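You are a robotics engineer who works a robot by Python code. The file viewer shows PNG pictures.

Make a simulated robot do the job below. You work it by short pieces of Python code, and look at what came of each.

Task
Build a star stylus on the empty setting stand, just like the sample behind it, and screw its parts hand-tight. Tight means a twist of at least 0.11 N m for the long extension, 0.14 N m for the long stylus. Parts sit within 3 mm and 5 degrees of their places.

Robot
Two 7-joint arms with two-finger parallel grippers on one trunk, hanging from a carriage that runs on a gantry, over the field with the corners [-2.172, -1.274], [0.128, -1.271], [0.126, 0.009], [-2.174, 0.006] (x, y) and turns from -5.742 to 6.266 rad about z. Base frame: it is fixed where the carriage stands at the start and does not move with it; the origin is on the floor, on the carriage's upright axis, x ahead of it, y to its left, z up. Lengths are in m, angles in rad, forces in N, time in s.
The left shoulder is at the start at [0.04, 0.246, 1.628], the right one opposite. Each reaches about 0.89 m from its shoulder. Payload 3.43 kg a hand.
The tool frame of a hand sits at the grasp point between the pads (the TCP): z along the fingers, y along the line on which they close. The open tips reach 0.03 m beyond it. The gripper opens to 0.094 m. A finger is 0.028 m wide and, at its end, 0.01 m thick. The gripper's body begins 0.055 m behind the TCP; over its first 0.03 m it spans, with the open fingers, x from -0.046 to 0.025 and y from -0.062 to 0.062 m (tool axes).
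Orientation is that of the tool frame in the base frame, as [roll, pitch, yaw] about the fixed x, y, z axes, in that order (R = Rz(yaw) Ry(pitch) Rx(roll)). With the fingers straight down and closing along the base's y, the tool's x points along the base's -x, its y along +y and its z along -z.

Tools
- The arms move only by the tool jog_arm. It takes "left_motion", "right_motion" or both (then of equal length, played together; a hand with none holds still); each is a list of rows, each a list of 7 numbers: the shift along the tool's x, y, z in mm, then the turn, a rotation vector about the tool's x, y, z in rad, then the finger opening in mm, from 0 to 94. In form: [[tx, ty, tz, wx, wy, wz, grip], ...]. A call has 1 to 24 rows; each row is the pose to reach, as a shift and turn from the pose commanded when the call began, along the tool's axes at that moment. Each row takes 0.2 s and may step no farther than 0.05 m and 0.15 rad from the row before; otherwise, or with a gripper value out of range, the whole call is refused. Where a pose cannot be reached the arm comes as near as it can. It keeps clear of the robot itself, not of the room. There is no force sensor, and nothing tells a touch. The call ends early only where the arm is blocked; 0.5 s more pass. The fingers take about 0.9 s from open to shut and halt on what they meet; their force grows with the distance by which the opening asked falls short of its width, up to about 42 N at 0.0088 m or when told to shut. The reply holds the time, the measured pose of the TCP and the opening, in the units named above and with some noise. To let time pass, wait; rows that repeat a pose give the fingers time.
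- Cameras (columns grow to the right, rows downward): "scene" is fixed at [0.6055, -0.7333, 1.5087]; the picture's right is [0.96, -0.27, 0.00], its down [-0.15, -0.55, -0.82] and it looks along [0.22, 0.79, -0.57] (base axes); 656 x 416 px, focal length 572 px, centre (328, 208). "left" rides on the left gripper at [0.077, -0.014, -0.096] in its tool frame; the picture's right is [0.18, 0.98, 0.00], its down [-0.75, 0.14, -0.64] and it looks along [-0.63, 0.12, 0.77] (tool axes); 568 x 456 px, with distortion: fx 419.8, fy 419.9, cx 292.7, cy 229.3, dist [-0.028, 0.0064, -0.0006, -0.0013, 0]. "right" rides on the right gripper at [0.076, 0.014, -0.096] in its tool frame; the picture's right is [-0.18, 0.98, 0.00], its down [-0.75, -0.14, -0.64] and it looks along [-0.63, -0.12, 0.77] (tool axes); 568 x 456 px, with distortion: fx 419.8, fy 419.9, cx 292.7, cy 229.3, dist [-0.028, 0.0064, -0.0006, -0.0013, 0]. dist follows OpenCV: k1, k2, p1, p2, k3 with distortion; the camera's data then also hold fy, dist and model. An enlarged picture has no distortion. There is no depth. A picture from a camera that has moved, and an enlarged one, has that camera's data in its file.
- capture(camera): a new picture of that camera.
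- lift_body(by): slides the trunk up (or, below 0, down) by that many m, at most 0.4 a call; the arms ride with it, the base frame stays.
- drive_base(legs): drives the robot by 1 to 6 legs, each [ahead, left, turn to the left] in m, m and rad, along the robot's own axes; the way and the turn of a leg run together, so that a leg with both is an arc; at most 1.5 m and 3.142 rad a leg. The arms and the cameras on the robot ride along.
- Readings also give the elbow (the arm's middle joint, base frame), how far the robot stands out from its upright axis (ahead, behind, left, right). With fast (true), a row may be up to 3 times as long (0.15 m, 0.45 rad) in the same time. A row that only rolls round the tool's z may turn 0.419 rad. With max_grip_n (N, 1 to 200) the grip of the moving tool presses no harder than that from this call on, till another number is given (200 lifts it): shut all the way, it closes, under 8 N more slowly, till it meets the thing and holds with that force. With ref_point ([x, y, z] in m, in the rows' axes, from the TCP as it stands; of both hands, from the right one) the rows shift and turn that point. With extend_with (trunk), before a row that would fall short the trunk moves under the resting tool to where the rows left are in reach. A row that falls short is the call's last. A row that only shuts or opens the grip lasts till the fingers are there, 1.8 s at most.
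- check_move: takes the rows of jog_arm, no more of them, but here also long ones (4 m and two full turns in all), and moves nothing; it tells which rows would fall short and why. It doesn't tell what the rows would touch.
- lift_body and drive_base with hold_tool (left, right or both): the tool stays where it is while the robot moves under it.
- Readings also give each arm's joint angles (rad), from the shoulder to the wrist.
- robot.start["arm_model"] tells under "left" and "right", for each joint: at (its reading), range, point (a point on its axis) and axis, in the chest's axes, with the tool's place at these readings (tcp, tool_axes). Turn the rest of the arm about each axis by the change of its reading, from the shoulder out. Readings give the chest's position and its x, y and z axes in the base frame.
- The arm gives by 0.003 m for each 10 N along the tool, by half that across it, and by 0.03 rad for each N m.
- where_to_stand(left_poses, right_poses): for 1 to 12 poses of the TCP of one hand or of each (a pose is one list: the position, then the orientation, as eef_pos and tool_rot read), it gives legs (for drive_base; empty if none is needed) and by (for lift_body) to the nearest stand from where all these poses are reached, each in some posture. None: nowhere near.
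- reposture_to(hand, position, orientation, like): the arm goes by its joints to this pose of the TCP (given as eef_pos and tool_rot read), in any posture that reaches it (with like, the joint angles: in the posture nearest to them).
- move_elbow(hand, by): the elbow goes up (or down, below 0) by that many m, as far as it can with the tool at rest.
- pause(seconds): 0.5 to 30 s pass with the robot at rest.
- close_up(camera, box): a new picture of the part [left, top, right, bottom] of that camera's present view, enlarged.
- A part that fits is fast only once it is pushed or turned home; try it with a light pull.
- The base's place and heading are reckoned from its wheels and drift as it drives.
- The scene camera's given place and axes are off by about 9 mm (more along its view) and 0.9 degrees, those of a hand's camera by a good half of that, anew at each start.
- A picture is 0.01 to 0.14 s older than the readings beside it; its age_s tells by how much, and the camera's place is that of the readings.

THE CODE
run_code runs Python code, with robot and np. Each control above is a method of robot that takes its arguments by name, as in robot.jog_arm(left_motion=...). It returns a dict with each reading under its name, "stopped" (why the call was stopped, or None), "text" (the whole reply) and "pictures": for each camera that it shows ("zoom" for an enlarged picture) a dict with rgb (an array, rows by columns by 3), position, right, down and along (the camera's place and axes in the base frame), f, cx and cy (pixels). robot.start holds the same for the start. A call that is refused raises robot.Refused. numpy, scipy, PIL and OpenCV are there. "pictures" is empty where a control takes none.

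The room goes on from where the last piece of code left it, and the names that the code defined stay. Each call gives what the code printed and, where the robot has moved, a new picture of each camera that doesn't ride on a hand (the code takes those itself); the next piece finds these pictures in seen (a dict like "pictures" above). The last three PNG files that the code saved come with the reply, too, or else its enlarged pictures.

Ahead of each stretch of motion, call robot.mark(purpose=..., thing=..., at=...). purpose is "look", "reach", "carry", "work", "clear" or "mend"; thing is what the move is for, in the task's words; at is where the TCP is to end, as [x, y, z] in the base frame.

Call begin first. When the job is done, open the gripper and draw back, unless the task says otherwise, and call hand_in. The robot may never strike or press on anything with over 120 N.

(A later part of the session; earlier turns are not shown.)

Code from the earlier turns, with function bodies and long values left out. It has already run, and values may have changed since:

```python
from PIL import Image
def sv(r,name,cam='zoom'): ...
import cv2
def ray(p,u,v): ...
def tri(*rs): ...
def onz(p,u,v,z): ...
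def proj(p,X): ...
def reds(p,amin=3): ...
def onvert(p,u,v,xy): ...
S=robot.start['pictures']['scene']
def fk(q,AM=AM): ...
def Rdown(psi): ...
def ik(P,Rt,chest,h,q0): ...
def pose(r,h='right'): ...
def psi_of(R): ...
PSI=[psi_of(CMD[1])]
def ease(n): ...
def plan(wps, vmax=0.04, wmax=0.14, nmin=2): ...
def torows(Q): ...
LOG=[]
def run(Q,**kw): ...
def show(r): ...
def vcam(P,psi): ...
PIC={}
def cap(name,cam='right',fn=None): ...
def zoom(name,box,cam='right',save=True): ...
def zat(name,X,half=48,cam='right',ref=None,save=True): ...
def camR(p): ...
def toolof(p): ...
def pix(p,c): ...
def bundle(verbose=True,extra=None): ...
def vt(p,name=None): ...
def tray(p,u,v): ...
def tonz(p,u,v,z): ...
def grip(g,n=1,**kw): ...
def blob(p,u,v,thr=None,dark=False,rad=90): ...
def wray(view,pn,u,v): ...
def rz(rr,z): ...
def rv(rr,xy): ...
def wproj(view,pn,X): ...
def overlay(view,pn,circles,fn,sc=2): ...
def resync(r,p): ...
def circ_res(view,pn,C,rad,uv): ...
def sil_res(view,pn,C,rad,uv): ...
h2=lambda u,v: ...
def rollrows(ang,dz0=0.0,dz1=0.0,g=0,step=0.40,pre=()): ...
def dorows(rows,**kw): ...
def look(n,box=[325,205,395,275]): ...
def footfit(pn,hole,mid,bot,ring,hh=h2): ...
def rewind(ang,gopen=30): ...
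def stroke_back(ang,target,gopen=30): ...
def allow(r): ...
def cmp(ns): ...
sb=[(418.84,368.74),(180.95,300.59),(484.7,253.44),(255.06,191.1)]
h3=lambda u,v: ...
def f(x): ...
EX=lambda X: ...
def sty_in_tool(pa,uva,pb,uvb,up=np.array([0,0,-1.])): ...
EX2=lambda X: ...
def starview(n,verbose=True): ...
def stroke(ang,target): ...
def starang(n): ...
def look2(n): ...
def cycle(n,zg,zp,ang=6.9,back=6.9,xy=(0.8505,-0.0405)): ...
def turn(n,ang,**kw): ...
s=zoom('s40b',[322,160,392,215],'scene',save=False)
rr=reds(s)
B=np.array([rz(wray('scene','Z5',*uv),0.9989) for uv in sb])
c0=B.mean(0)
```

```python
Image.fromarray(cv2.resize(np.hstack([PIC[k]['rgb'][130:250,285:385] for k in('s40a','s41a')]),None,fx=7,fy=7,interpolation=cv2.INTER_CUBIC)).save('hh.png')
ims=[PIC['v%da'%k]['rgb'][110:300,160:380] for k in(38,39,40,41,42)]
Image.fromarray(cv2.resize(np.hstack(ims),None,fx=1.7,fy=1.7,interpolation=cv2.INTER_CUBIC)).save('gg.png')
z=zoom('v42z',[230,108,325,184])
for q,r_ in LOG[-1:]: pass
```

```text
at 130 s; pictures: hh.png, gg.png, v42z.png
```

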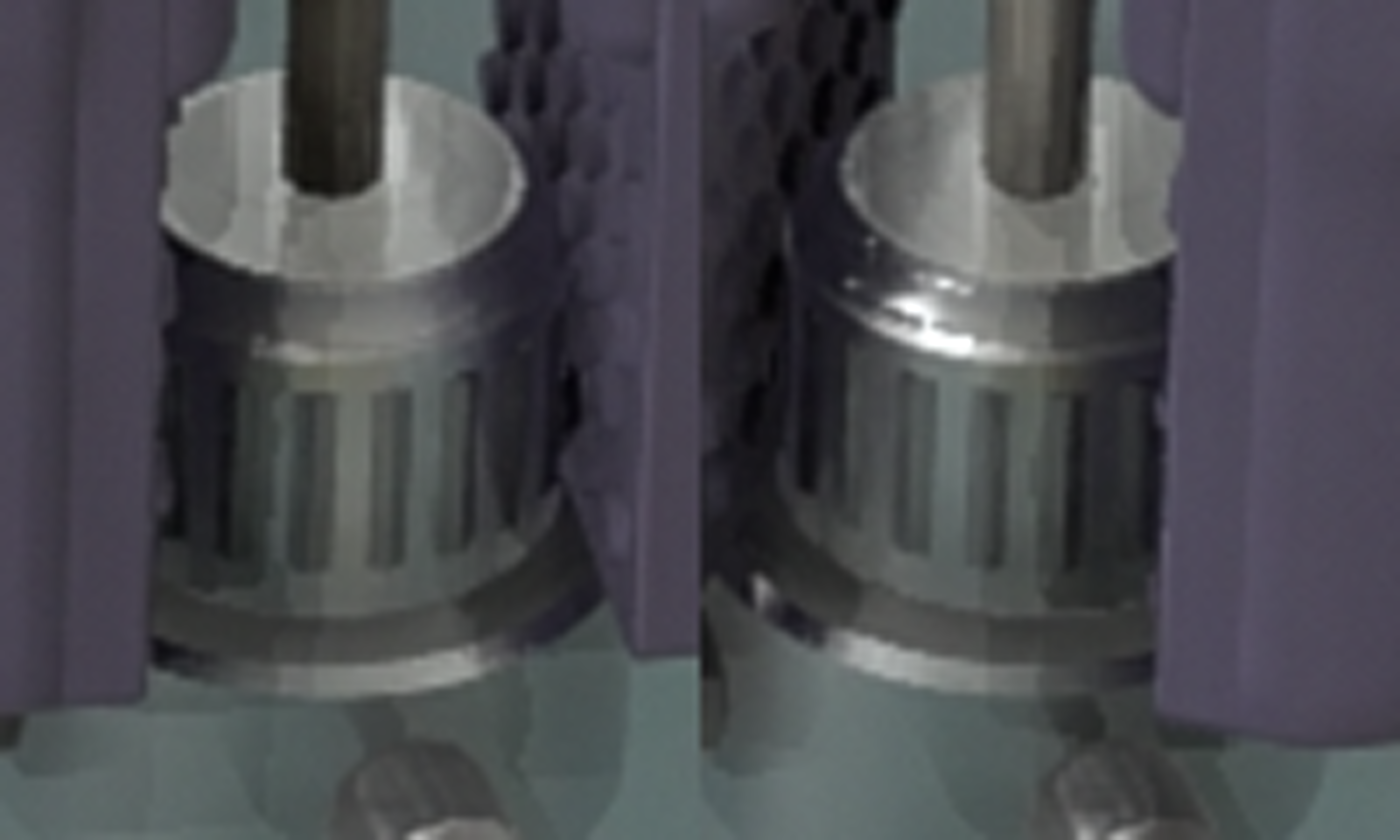

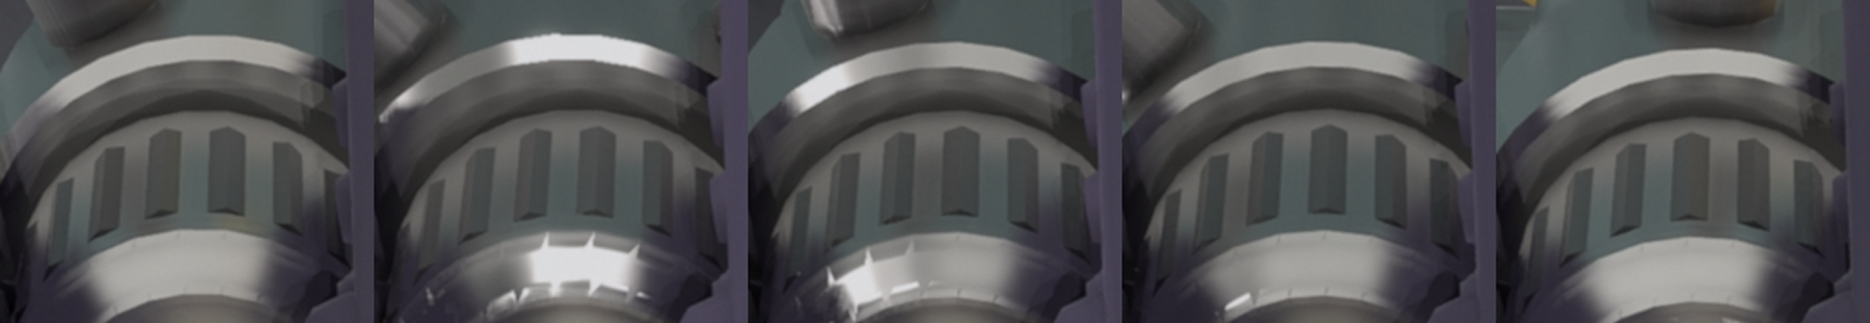

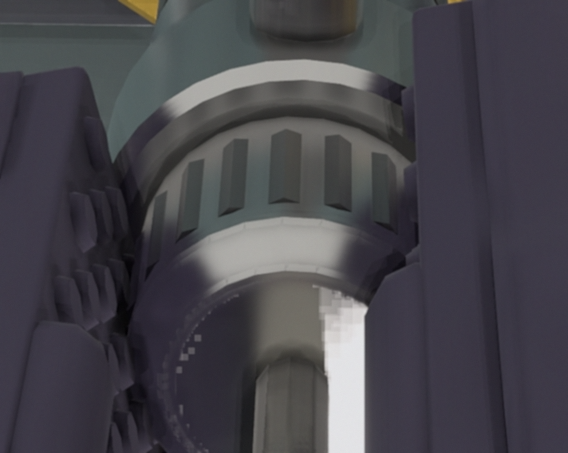

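```python
def montage(ns):
    ims=[PIC['v%da'%k]['rgb'][110:330,160:380] for k in ns]
    Image.fromarray(cv2.resize(np.hstack(ims),None,fx=2.6,fy=2.6,interpolation=cv2.INTER_CUBIC)).save('gg.png')
r=turn(43,1.22);montage([42,43])
```

```text
t 132.0 P [ 0.8523 -0.0412  1.0355] err mm [ 2.  -0.1  0. ] rot err [-0.0055 -0.0063  0.0084] grip 0.0167 
 q [0.323, 0.387, 1.012, 1.07, 1.417, -1.484, 2.897] chest [0.1213, -0.0073, 1.5477] stopped None
["right joints allow a turn about the tool's z of: [0.175, -6.283]"]
virtual tcp [ 0.8519 -0.0408  1.0355] - cmd mm [ 1.63  0.26 -0.01] rot [-0.0061 -0.0063  0.007 ]
[(378.96, 321.45, 408.0), (154.99, 242.6, 366.0), (496.72, 194.98, 332.5)]
balls [[0.8487, -0.0855, 0.9989], [0.8039, -0.0387, 0.9989], [0.8959, -0.0409, 0.9989]]
W-E -1.33 0.092 [ 0.8499 -0.0398  0.9989]
at 132 s; pictures: scene, v43.png, s43a.png, gg.png
```

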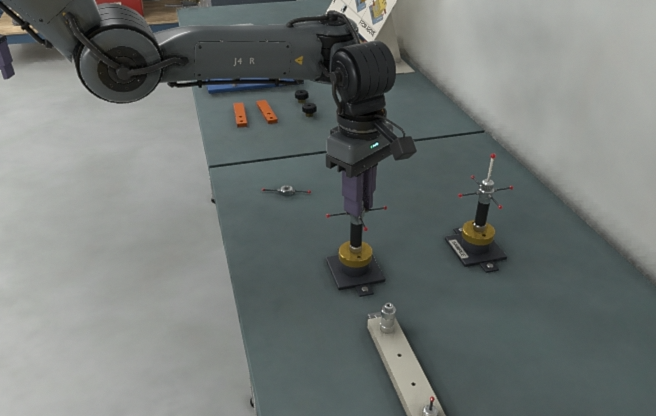

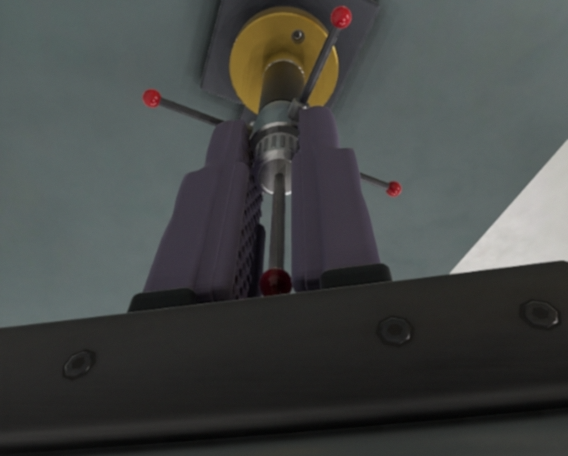

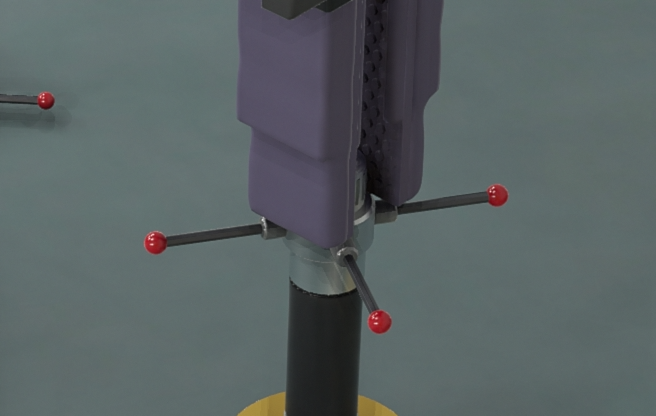

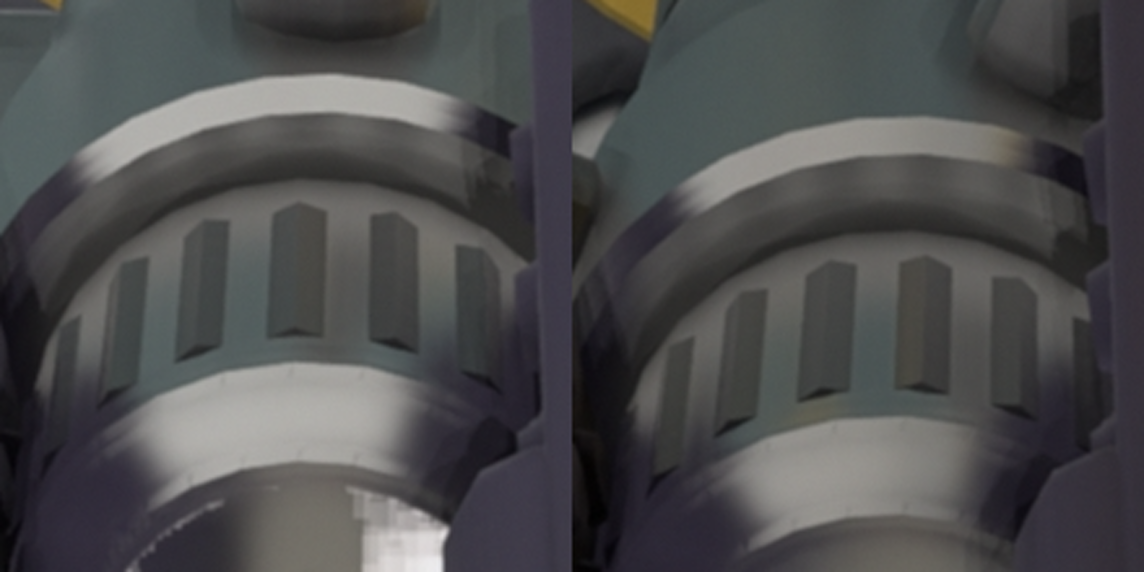

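```python
r=cycle(44,1.0372,1.0352,ang=0.87,back=2.6,xy=(0.8498,-0.0410));montage([44,45])
```

```text
11 every row is in reach
t 135.4 P [ 0.8498 -0.0413  1.0359] err mm [ 0.  -0.3 -1.3] rot err [-0.005  -0.0036  0.0044] grip 0.0167 
 q [0.11, 0.267, 1.07, 1.356, 0.344, -1.646, 1.342] chest [0.1223, -0.0072, 1.5482] stopped None
["right joints allow a turn about the tool's z of: [2.618, -5.934]"]
virtual tcp [ 0.8491 -0.0416  1.0367] - cmd mm [-0.67 -0.58 -0.48] rot [-0.0028  0.0003  0.005 ]
[(377.74, 320.5, 403.0), (152.33, 244.61, 361.5), (492.72, 191.82, 333.0)]
balls [[0.8485, -0.0851, 0.9989], [0.803, -0.0394, 0.9989], [0.8954, -0.0392, 0.9989]]
W-E 0.11 0.0924 [ 0.8492 -0.0393  0.9989]
5 every row is in reach
t 136.8 P [ 0.8514 -0.0394  1.0364] err mm [1.6 1.6 1.2] rot err [-0.004  -0.0008  0.0044] grip 0.0166 
 q [0.131, 0.297, 1.005, 1.306, 0.668, -1.641, 1.944] chest [0.1224, -0.0073, 1.5482] stopped None
["right joints allow a turn about the tool's z of: [1.92, -6.283]"]
virtual tcp [ 0.8513 -0.0397  1.0364] - cmd mm [1.46 1.31 1.2 ] rot [-0.0017 -0.0024  0.0045]
[(378.75, 321.57, 404.5), (155.66, 241.65, 366.0), (497.44, 195.63, 342.0)]
balls [[0.8486, -0.0856, 0.9989], [0.8042, -0.0384, 0.9989], [0.896, -0.0412, 0.9989]]
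W-E -1.77 0.0919 [ 0.8501 -0.0398  0.9989]
at 137 s; pictures: scene, v45.png, s45a.png, gg.png
```

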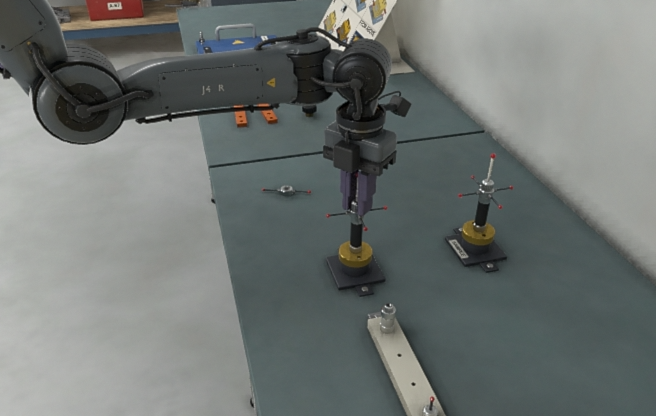

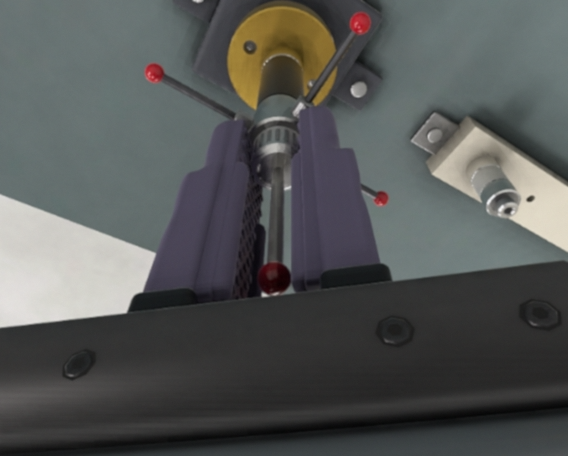

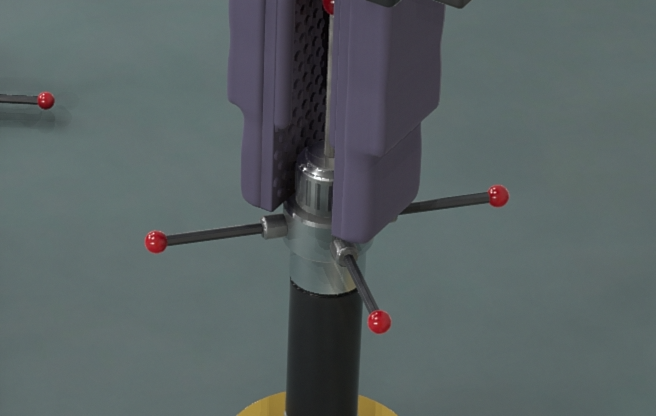

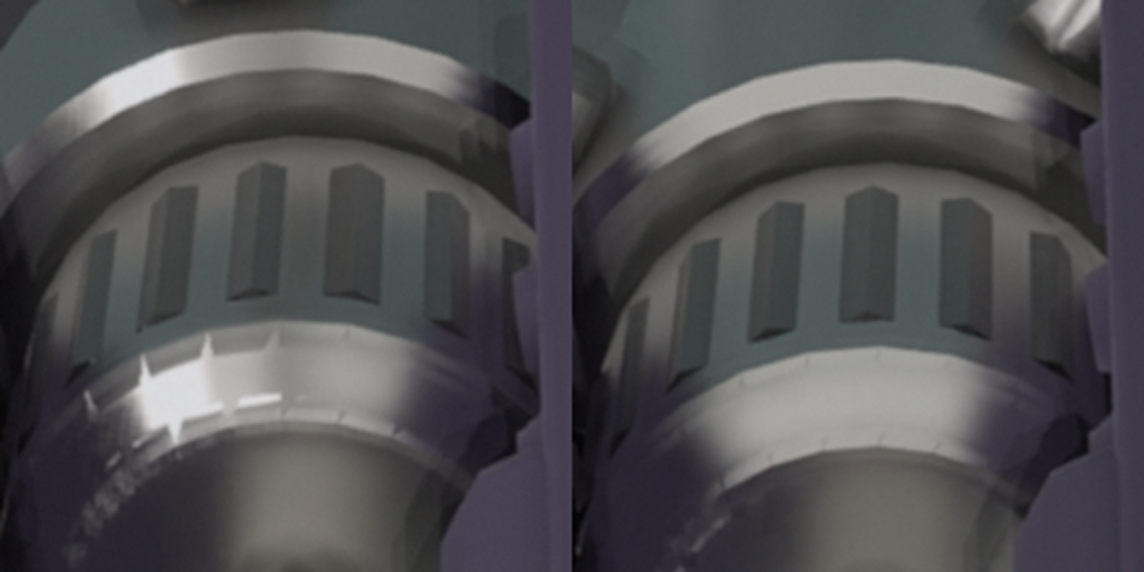

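```python
Image.fromarray(cv2.resize(np.hstack([PIC[k]['rgb'][130:250,285:385] for k in('s44a','s45a')]),None,fx=7,fy=7,interpolation=cv2.INTER_CUBIC)).save('hh.png')
def enh(im):
    g=im.astype(np.float32).mean(2);h=g-cv2.GaussianBlur(g,(0,0),4);return np.clip(128+h*7,0,255).astype(np.uint8)
ims=[cv2.resize(enh(PIC['v%da'%k]['rgb'])[150:330,160:390],None,fx=4,fy=4,interpolation=cv2.INTER_CUBIC) for k in(42,43,44,45)]
Image.fromarray(np.vstack([np.hstack(ims[:2]),np.hstack(ims[2:])])).save('gg.png')
```

```text
at 137 s; pictures: hh.png, gg.png
```

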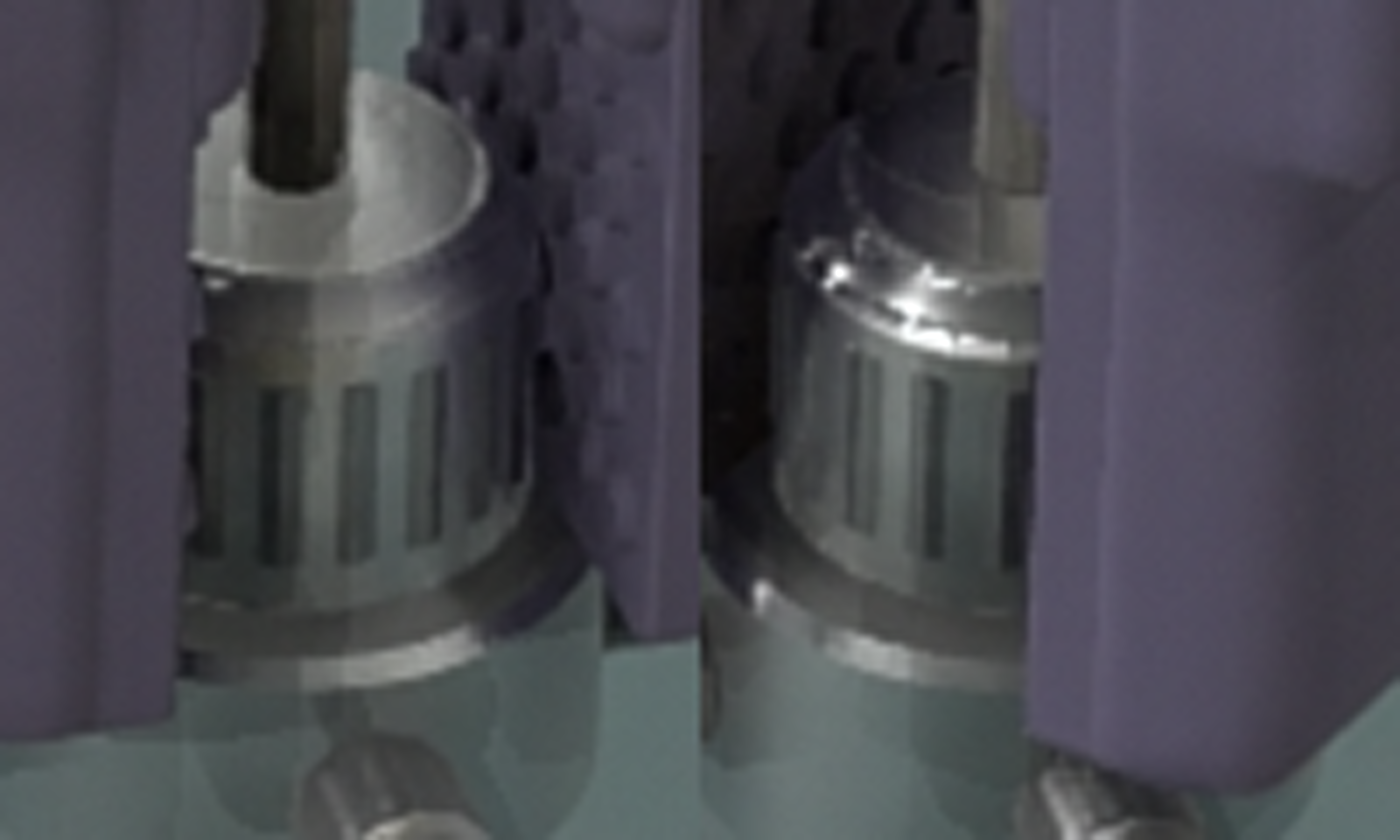

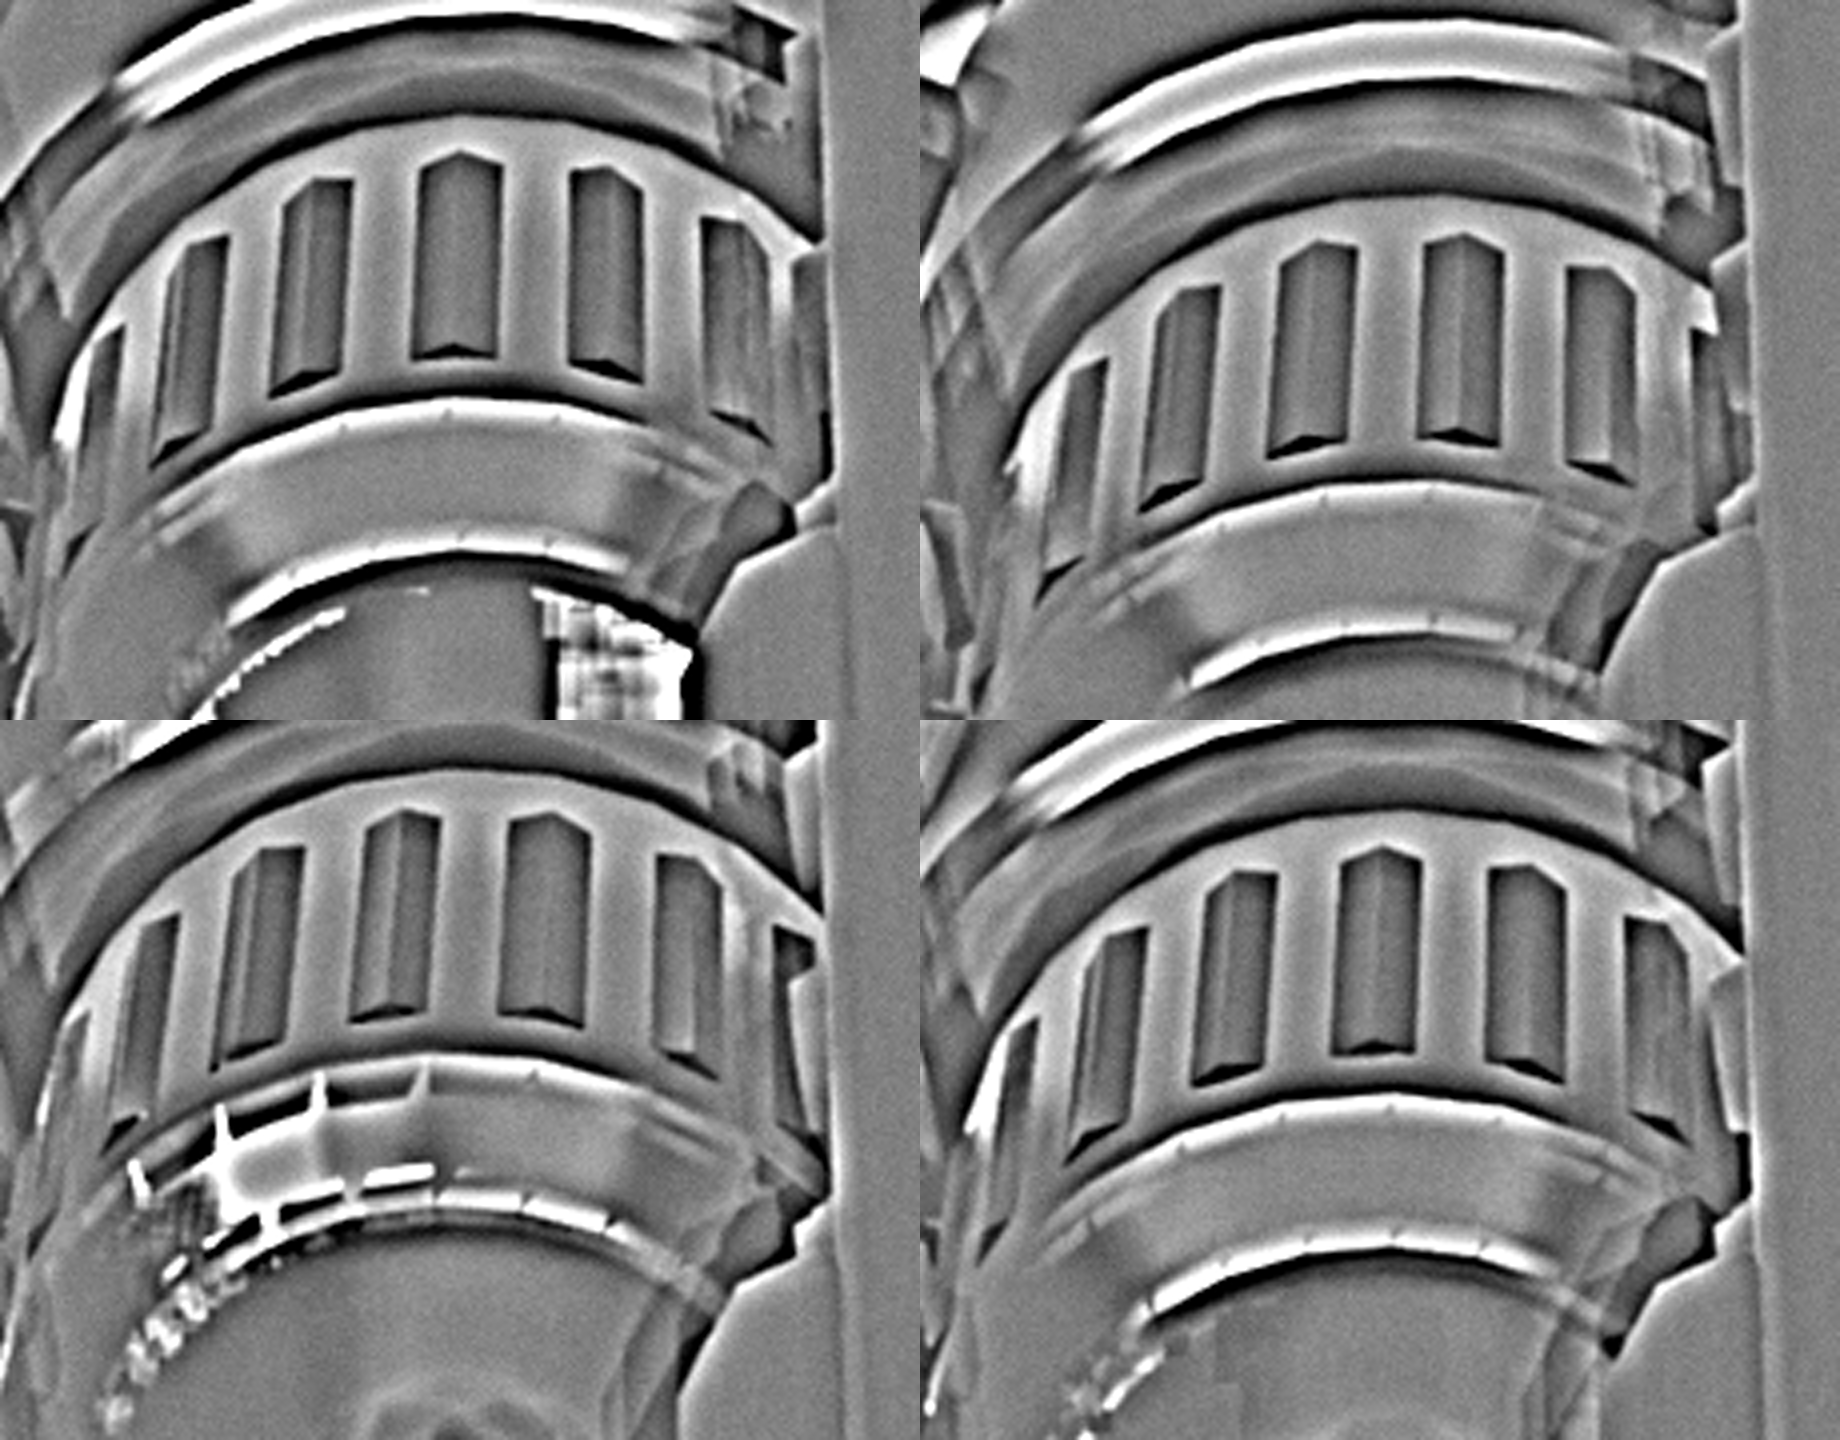

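```python
robot.mark(purpose='work',thing='long stylus',at=[0.8505,-0.040,1.036])
b0=zoom('v45z',[230,120,325,196],save=False)
r=dorows([[0,0,3.5,0,0,0,0],[0,0,6.7,0,0,0,0]])
look2(46);b1=zoom('v46z',[230,120,325,196],save=False)
Image.fromarray(np.vstack([np.hstack([PIC['v%dz'%k]['rgb'],PIC['v%db'%k]['rgb']]) for k in(45,46)])).save('gg.png')
```

```text
t 137.3 P [ 0.8521 -0.0392  1.0356] err mm [2.3 1.8 7.1] rot err [-0.0002  0.0011  0.0024] grip 0.0166 
 q [0.133, 0.298, 1.007, 1.299, 0.67, -1.641, 1.943] chest [0.1227, -0.0073, 1.5486] stopped None
virtual tcp [ 0.8511 -0.0397  1.0349] - cmd mm [1.29 1.27 6.42] rot [0.0008 0.0022 0.0013]
[(380.84, 320.78, 405.5), (157.5, 240.35, 362.5), (499.28, 196.21, 330.0)]
balls [[0.8492, -0.0854, 0.9989], [0.8048, -0.0379, 0.9989], [0.8964, -0.0416, 0.9989]]
W-E -2.28 0.0917 [ 0.8506 -0.0398  0.9989]
at 137 s; pictures: scene, v46.png, s46a.png, gg.png
```

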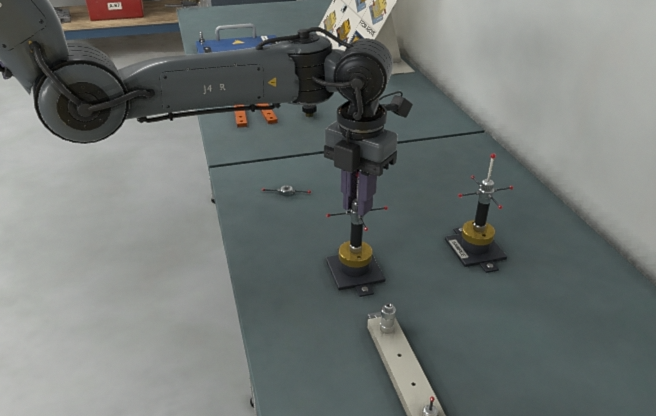

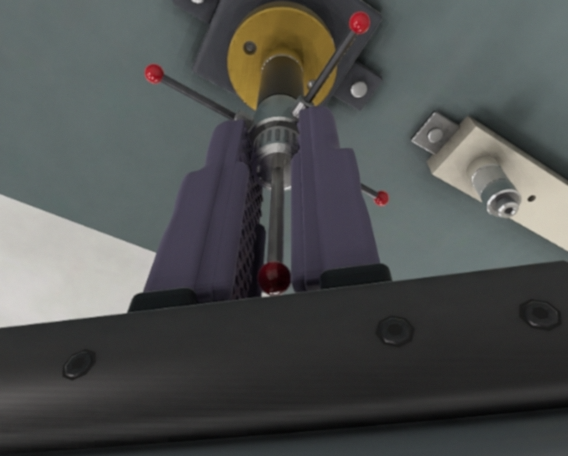

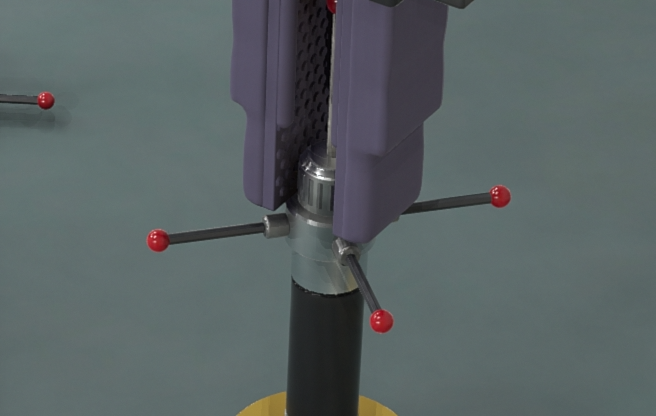

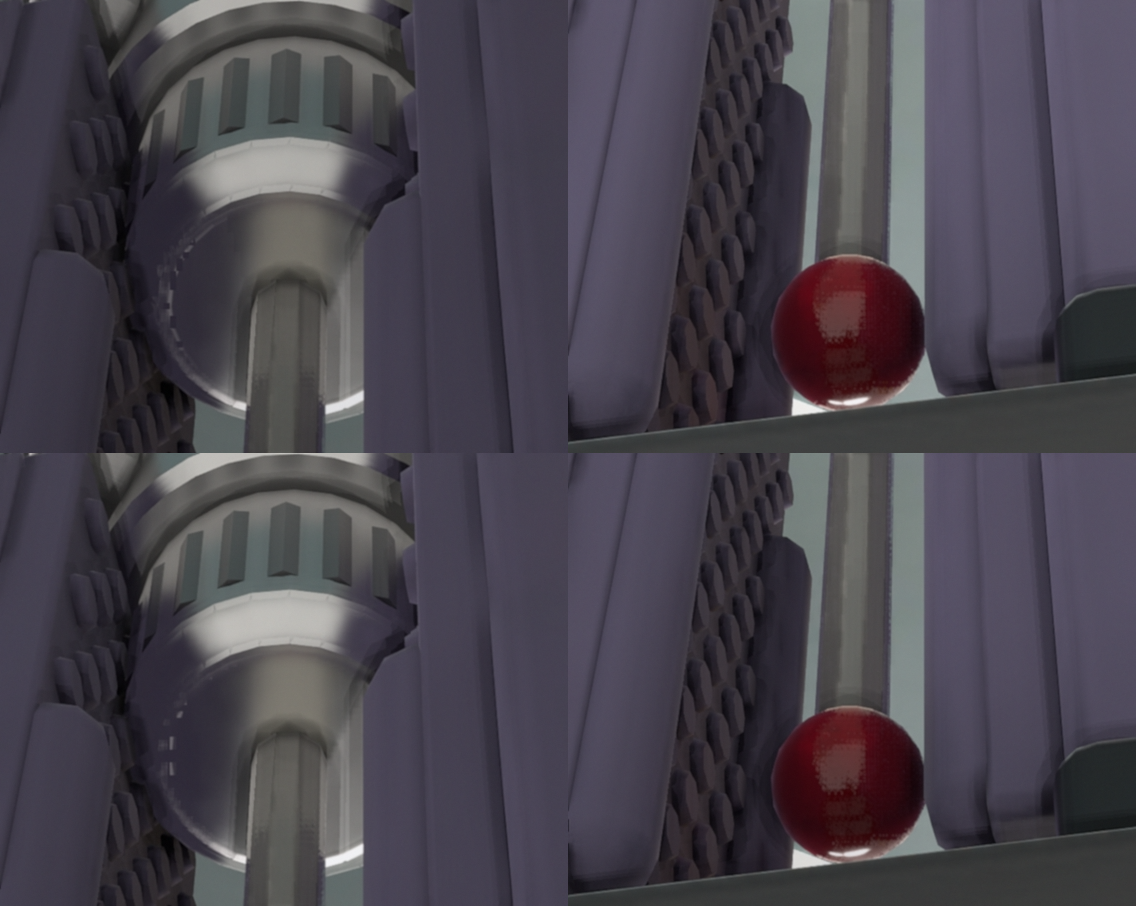

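```python
robot.mark(purpose='clear',thing='long stylus',at=[0.76,-0.07,1.12])
ps=PSI[0];x,y=0.8503,-0.0405
r=run(np.array([[x,y,1.0358,ps,0],[x,y,1.0358,ps,44]]))
Q=plan([[x,y,1.075,ps,60],[x-0.008,y-0.002,1.112,ps,76],[0.77,-0.065,1.125,ps,94]],vmax=0.03)
print(np.round(Q,3))
t=robot.check_move(right_motion=torows(Q))['text'];print(t)
if not t.startswith('every row'):
    print('need trunk')
elif r['right_grip_width']>0.04:
    r=run(Q)
s=zoom('fa',[315,160,405,300],'scene');s=zoom('fb',[322,165,392,245],'scene');print(reds(s))
```

```text
t 138.4 P [ 0.8518 -0.0397  1.0345] err mm [ 1.5  0.8 -1.3] rot err [-0.0022 -0.0045  0.0004] grip 0.0441 
 q [0.131, 0.291, 1.005, 1.309, 0.675, -1.634, 1.941] chest [0.1223, -0.0072, 1.5482] stopped None
[[ 0.85  -0.04   1.054 -2.445 51.493]
 [ 0.85  -0.041  1.082 -2.445 62.771]
 [ 0.842 -0.042  1.112 -2.445 75.952]
 [ 0.823 -0.048  1.12  -2.445 85.105]
 [ 0.795 -0.057  1.124 -2.445 91.26 ]
 [ 0.77  -0.065  1.125 -2.445 94.   ]]
every row is in reach
t 140.2 P [ 0.7712 -0.0634  1.1259] err mm [1.2 1.6 0.9] rot err [-0.0028 -0.0023  0.0004] grip 0.0939 
 q [-0.199, 0.236, 0.901, 1.829, 0.777, -2.002, 2.032] chest [0.1223, -0.0073, 1.5482] stopped None
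[(372.82, 333.81, 304.5), (177.33, 263.93, 274.0), (476.22, 223.11, 252.5), (286.29, 159.31, 224.0), (79.87, 139.05, 138.5), (336.9, 52.58, 535.5)]
at 140 s; pictures: scene, fa.png, fb.png
```

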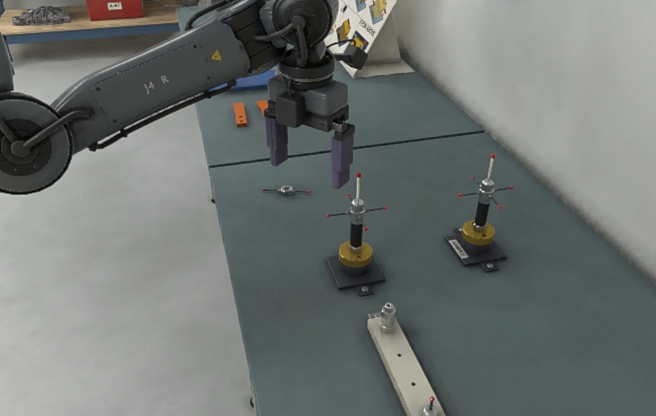

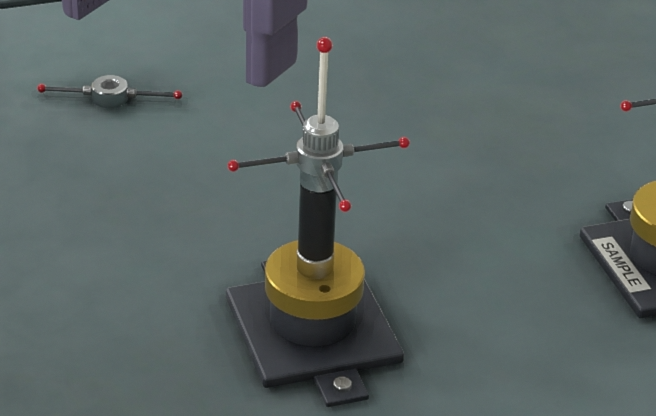

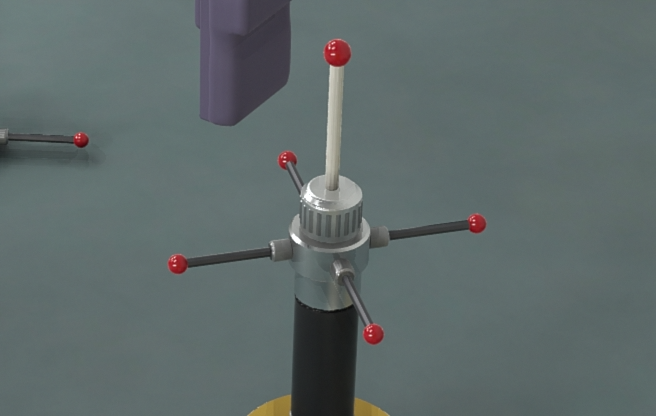

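```python
def meas(pn,S_,W_,E_,N_,top):
    B=np.array([rz(wray('scene',pn,*uv),0.9989) for uv in (S_,W_,E_,N_)]);c0=B.mean(0)
    print(pn,'centre',c0,'angles',np.degrees(np.arctan2(*(B[2]-B[1])[1::-1])).round(2),np.degrees(np.arctan2(*(B[3]-B[0])[1::-1])).round(2),'span',np.linalg.norm(B[2]-B[1]).round(4),'top ball',rv(wray('scene',pn,*top),c0))
meas('fb',(372.82,333.81),(177.33,263.93),(476.22,223.11),(286.29,159.31),(336.9,52.58))
meas('Z5',*sb,(375.06,65.52))
a=zoom('fc',[322,228,392,298],'scene',save=False);b=zoom('fd',[440,200,510,270],'scene',save=False)
Image.fromarray(np.hstack([a['rgb'][:,120:540],b['rgb'][:,120:540]])).save('hh.png')
a=zoom('fe',[322,180,392,235],'scene',save=False);b=zoom('ff',[450,162,520,217],'scene',save=False)
Image.fromarray(np.hstack([a['rgb'],b['rgb']])).save('gg.png')
print(blob(PIC['fc'],341,174,dark=True,rad=16),rz(wray('scene','fc',*blob(PIC['fc'],341,174,dark=True,rad=16)[:2]),0.9229))
n=robot.capture(camera='scene')['pictures']['scene']
d=np.abs(n['rgb'].astype(int)-S['rgb'].astype(int)).max(2);Image.fromarray(np.clip(d*3,0,255).astype(np.uint8)).save('diff.png')
```

```text
fb centre [ 0.8501 -0.0398  0.9989] angles -1.59 88.34 span 0.0919 top ball [ 0.8503 -0.0398  1.0647]
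Z5 centre [ 1.0701 -0.0388  0.9989] angles 0.12 90.07 span 0.0919 top ball [ 1.0701 -0.0388  1.0648]
(338.5, 172.7, (14.73015022277832, 21.698644638061523)) [ 0.8502 -0.0573  0.9229]
at 140 s; pictures: hh.png, gg.png, diff.png
```

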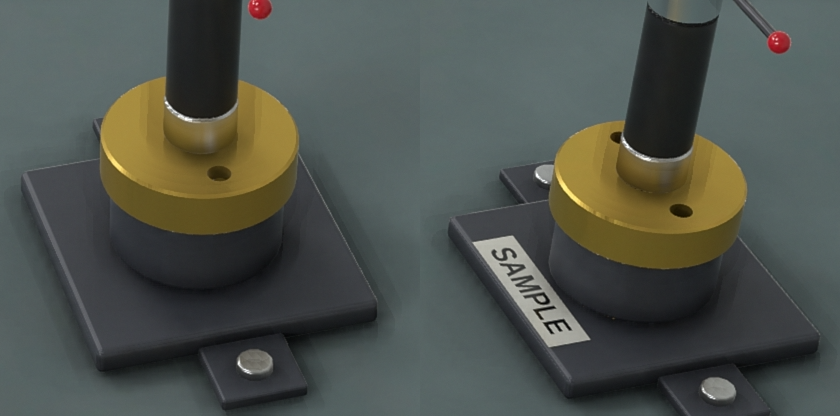

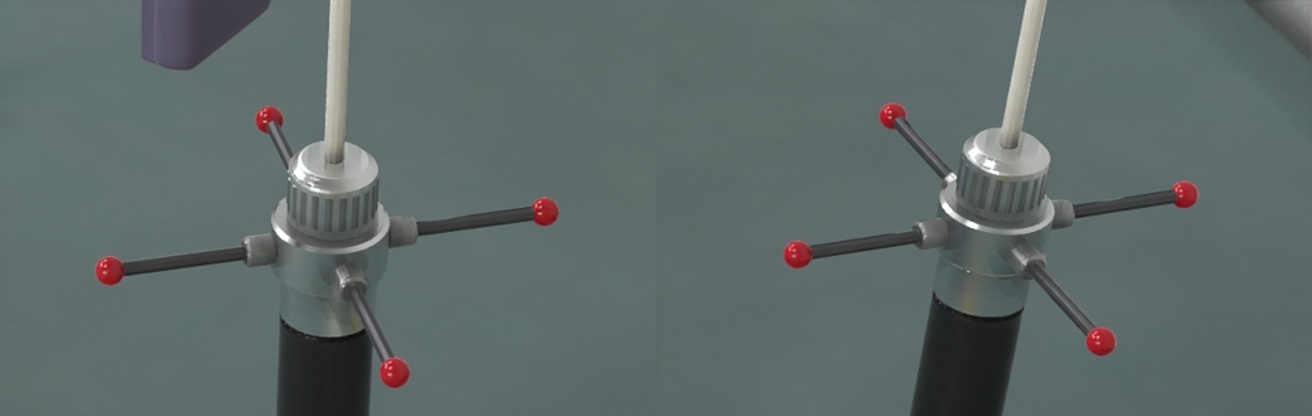

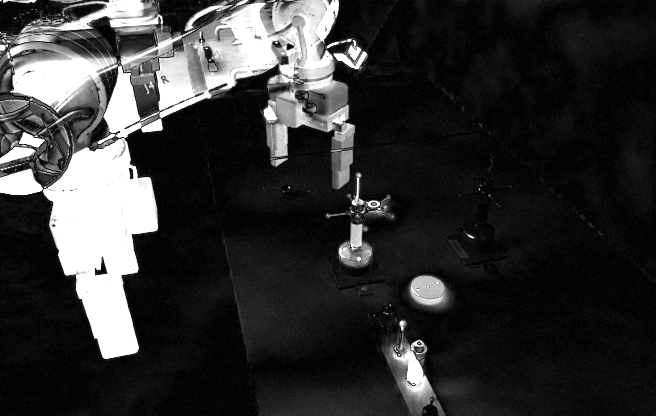

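Request:
hand_in()

```text
Handed in.
```

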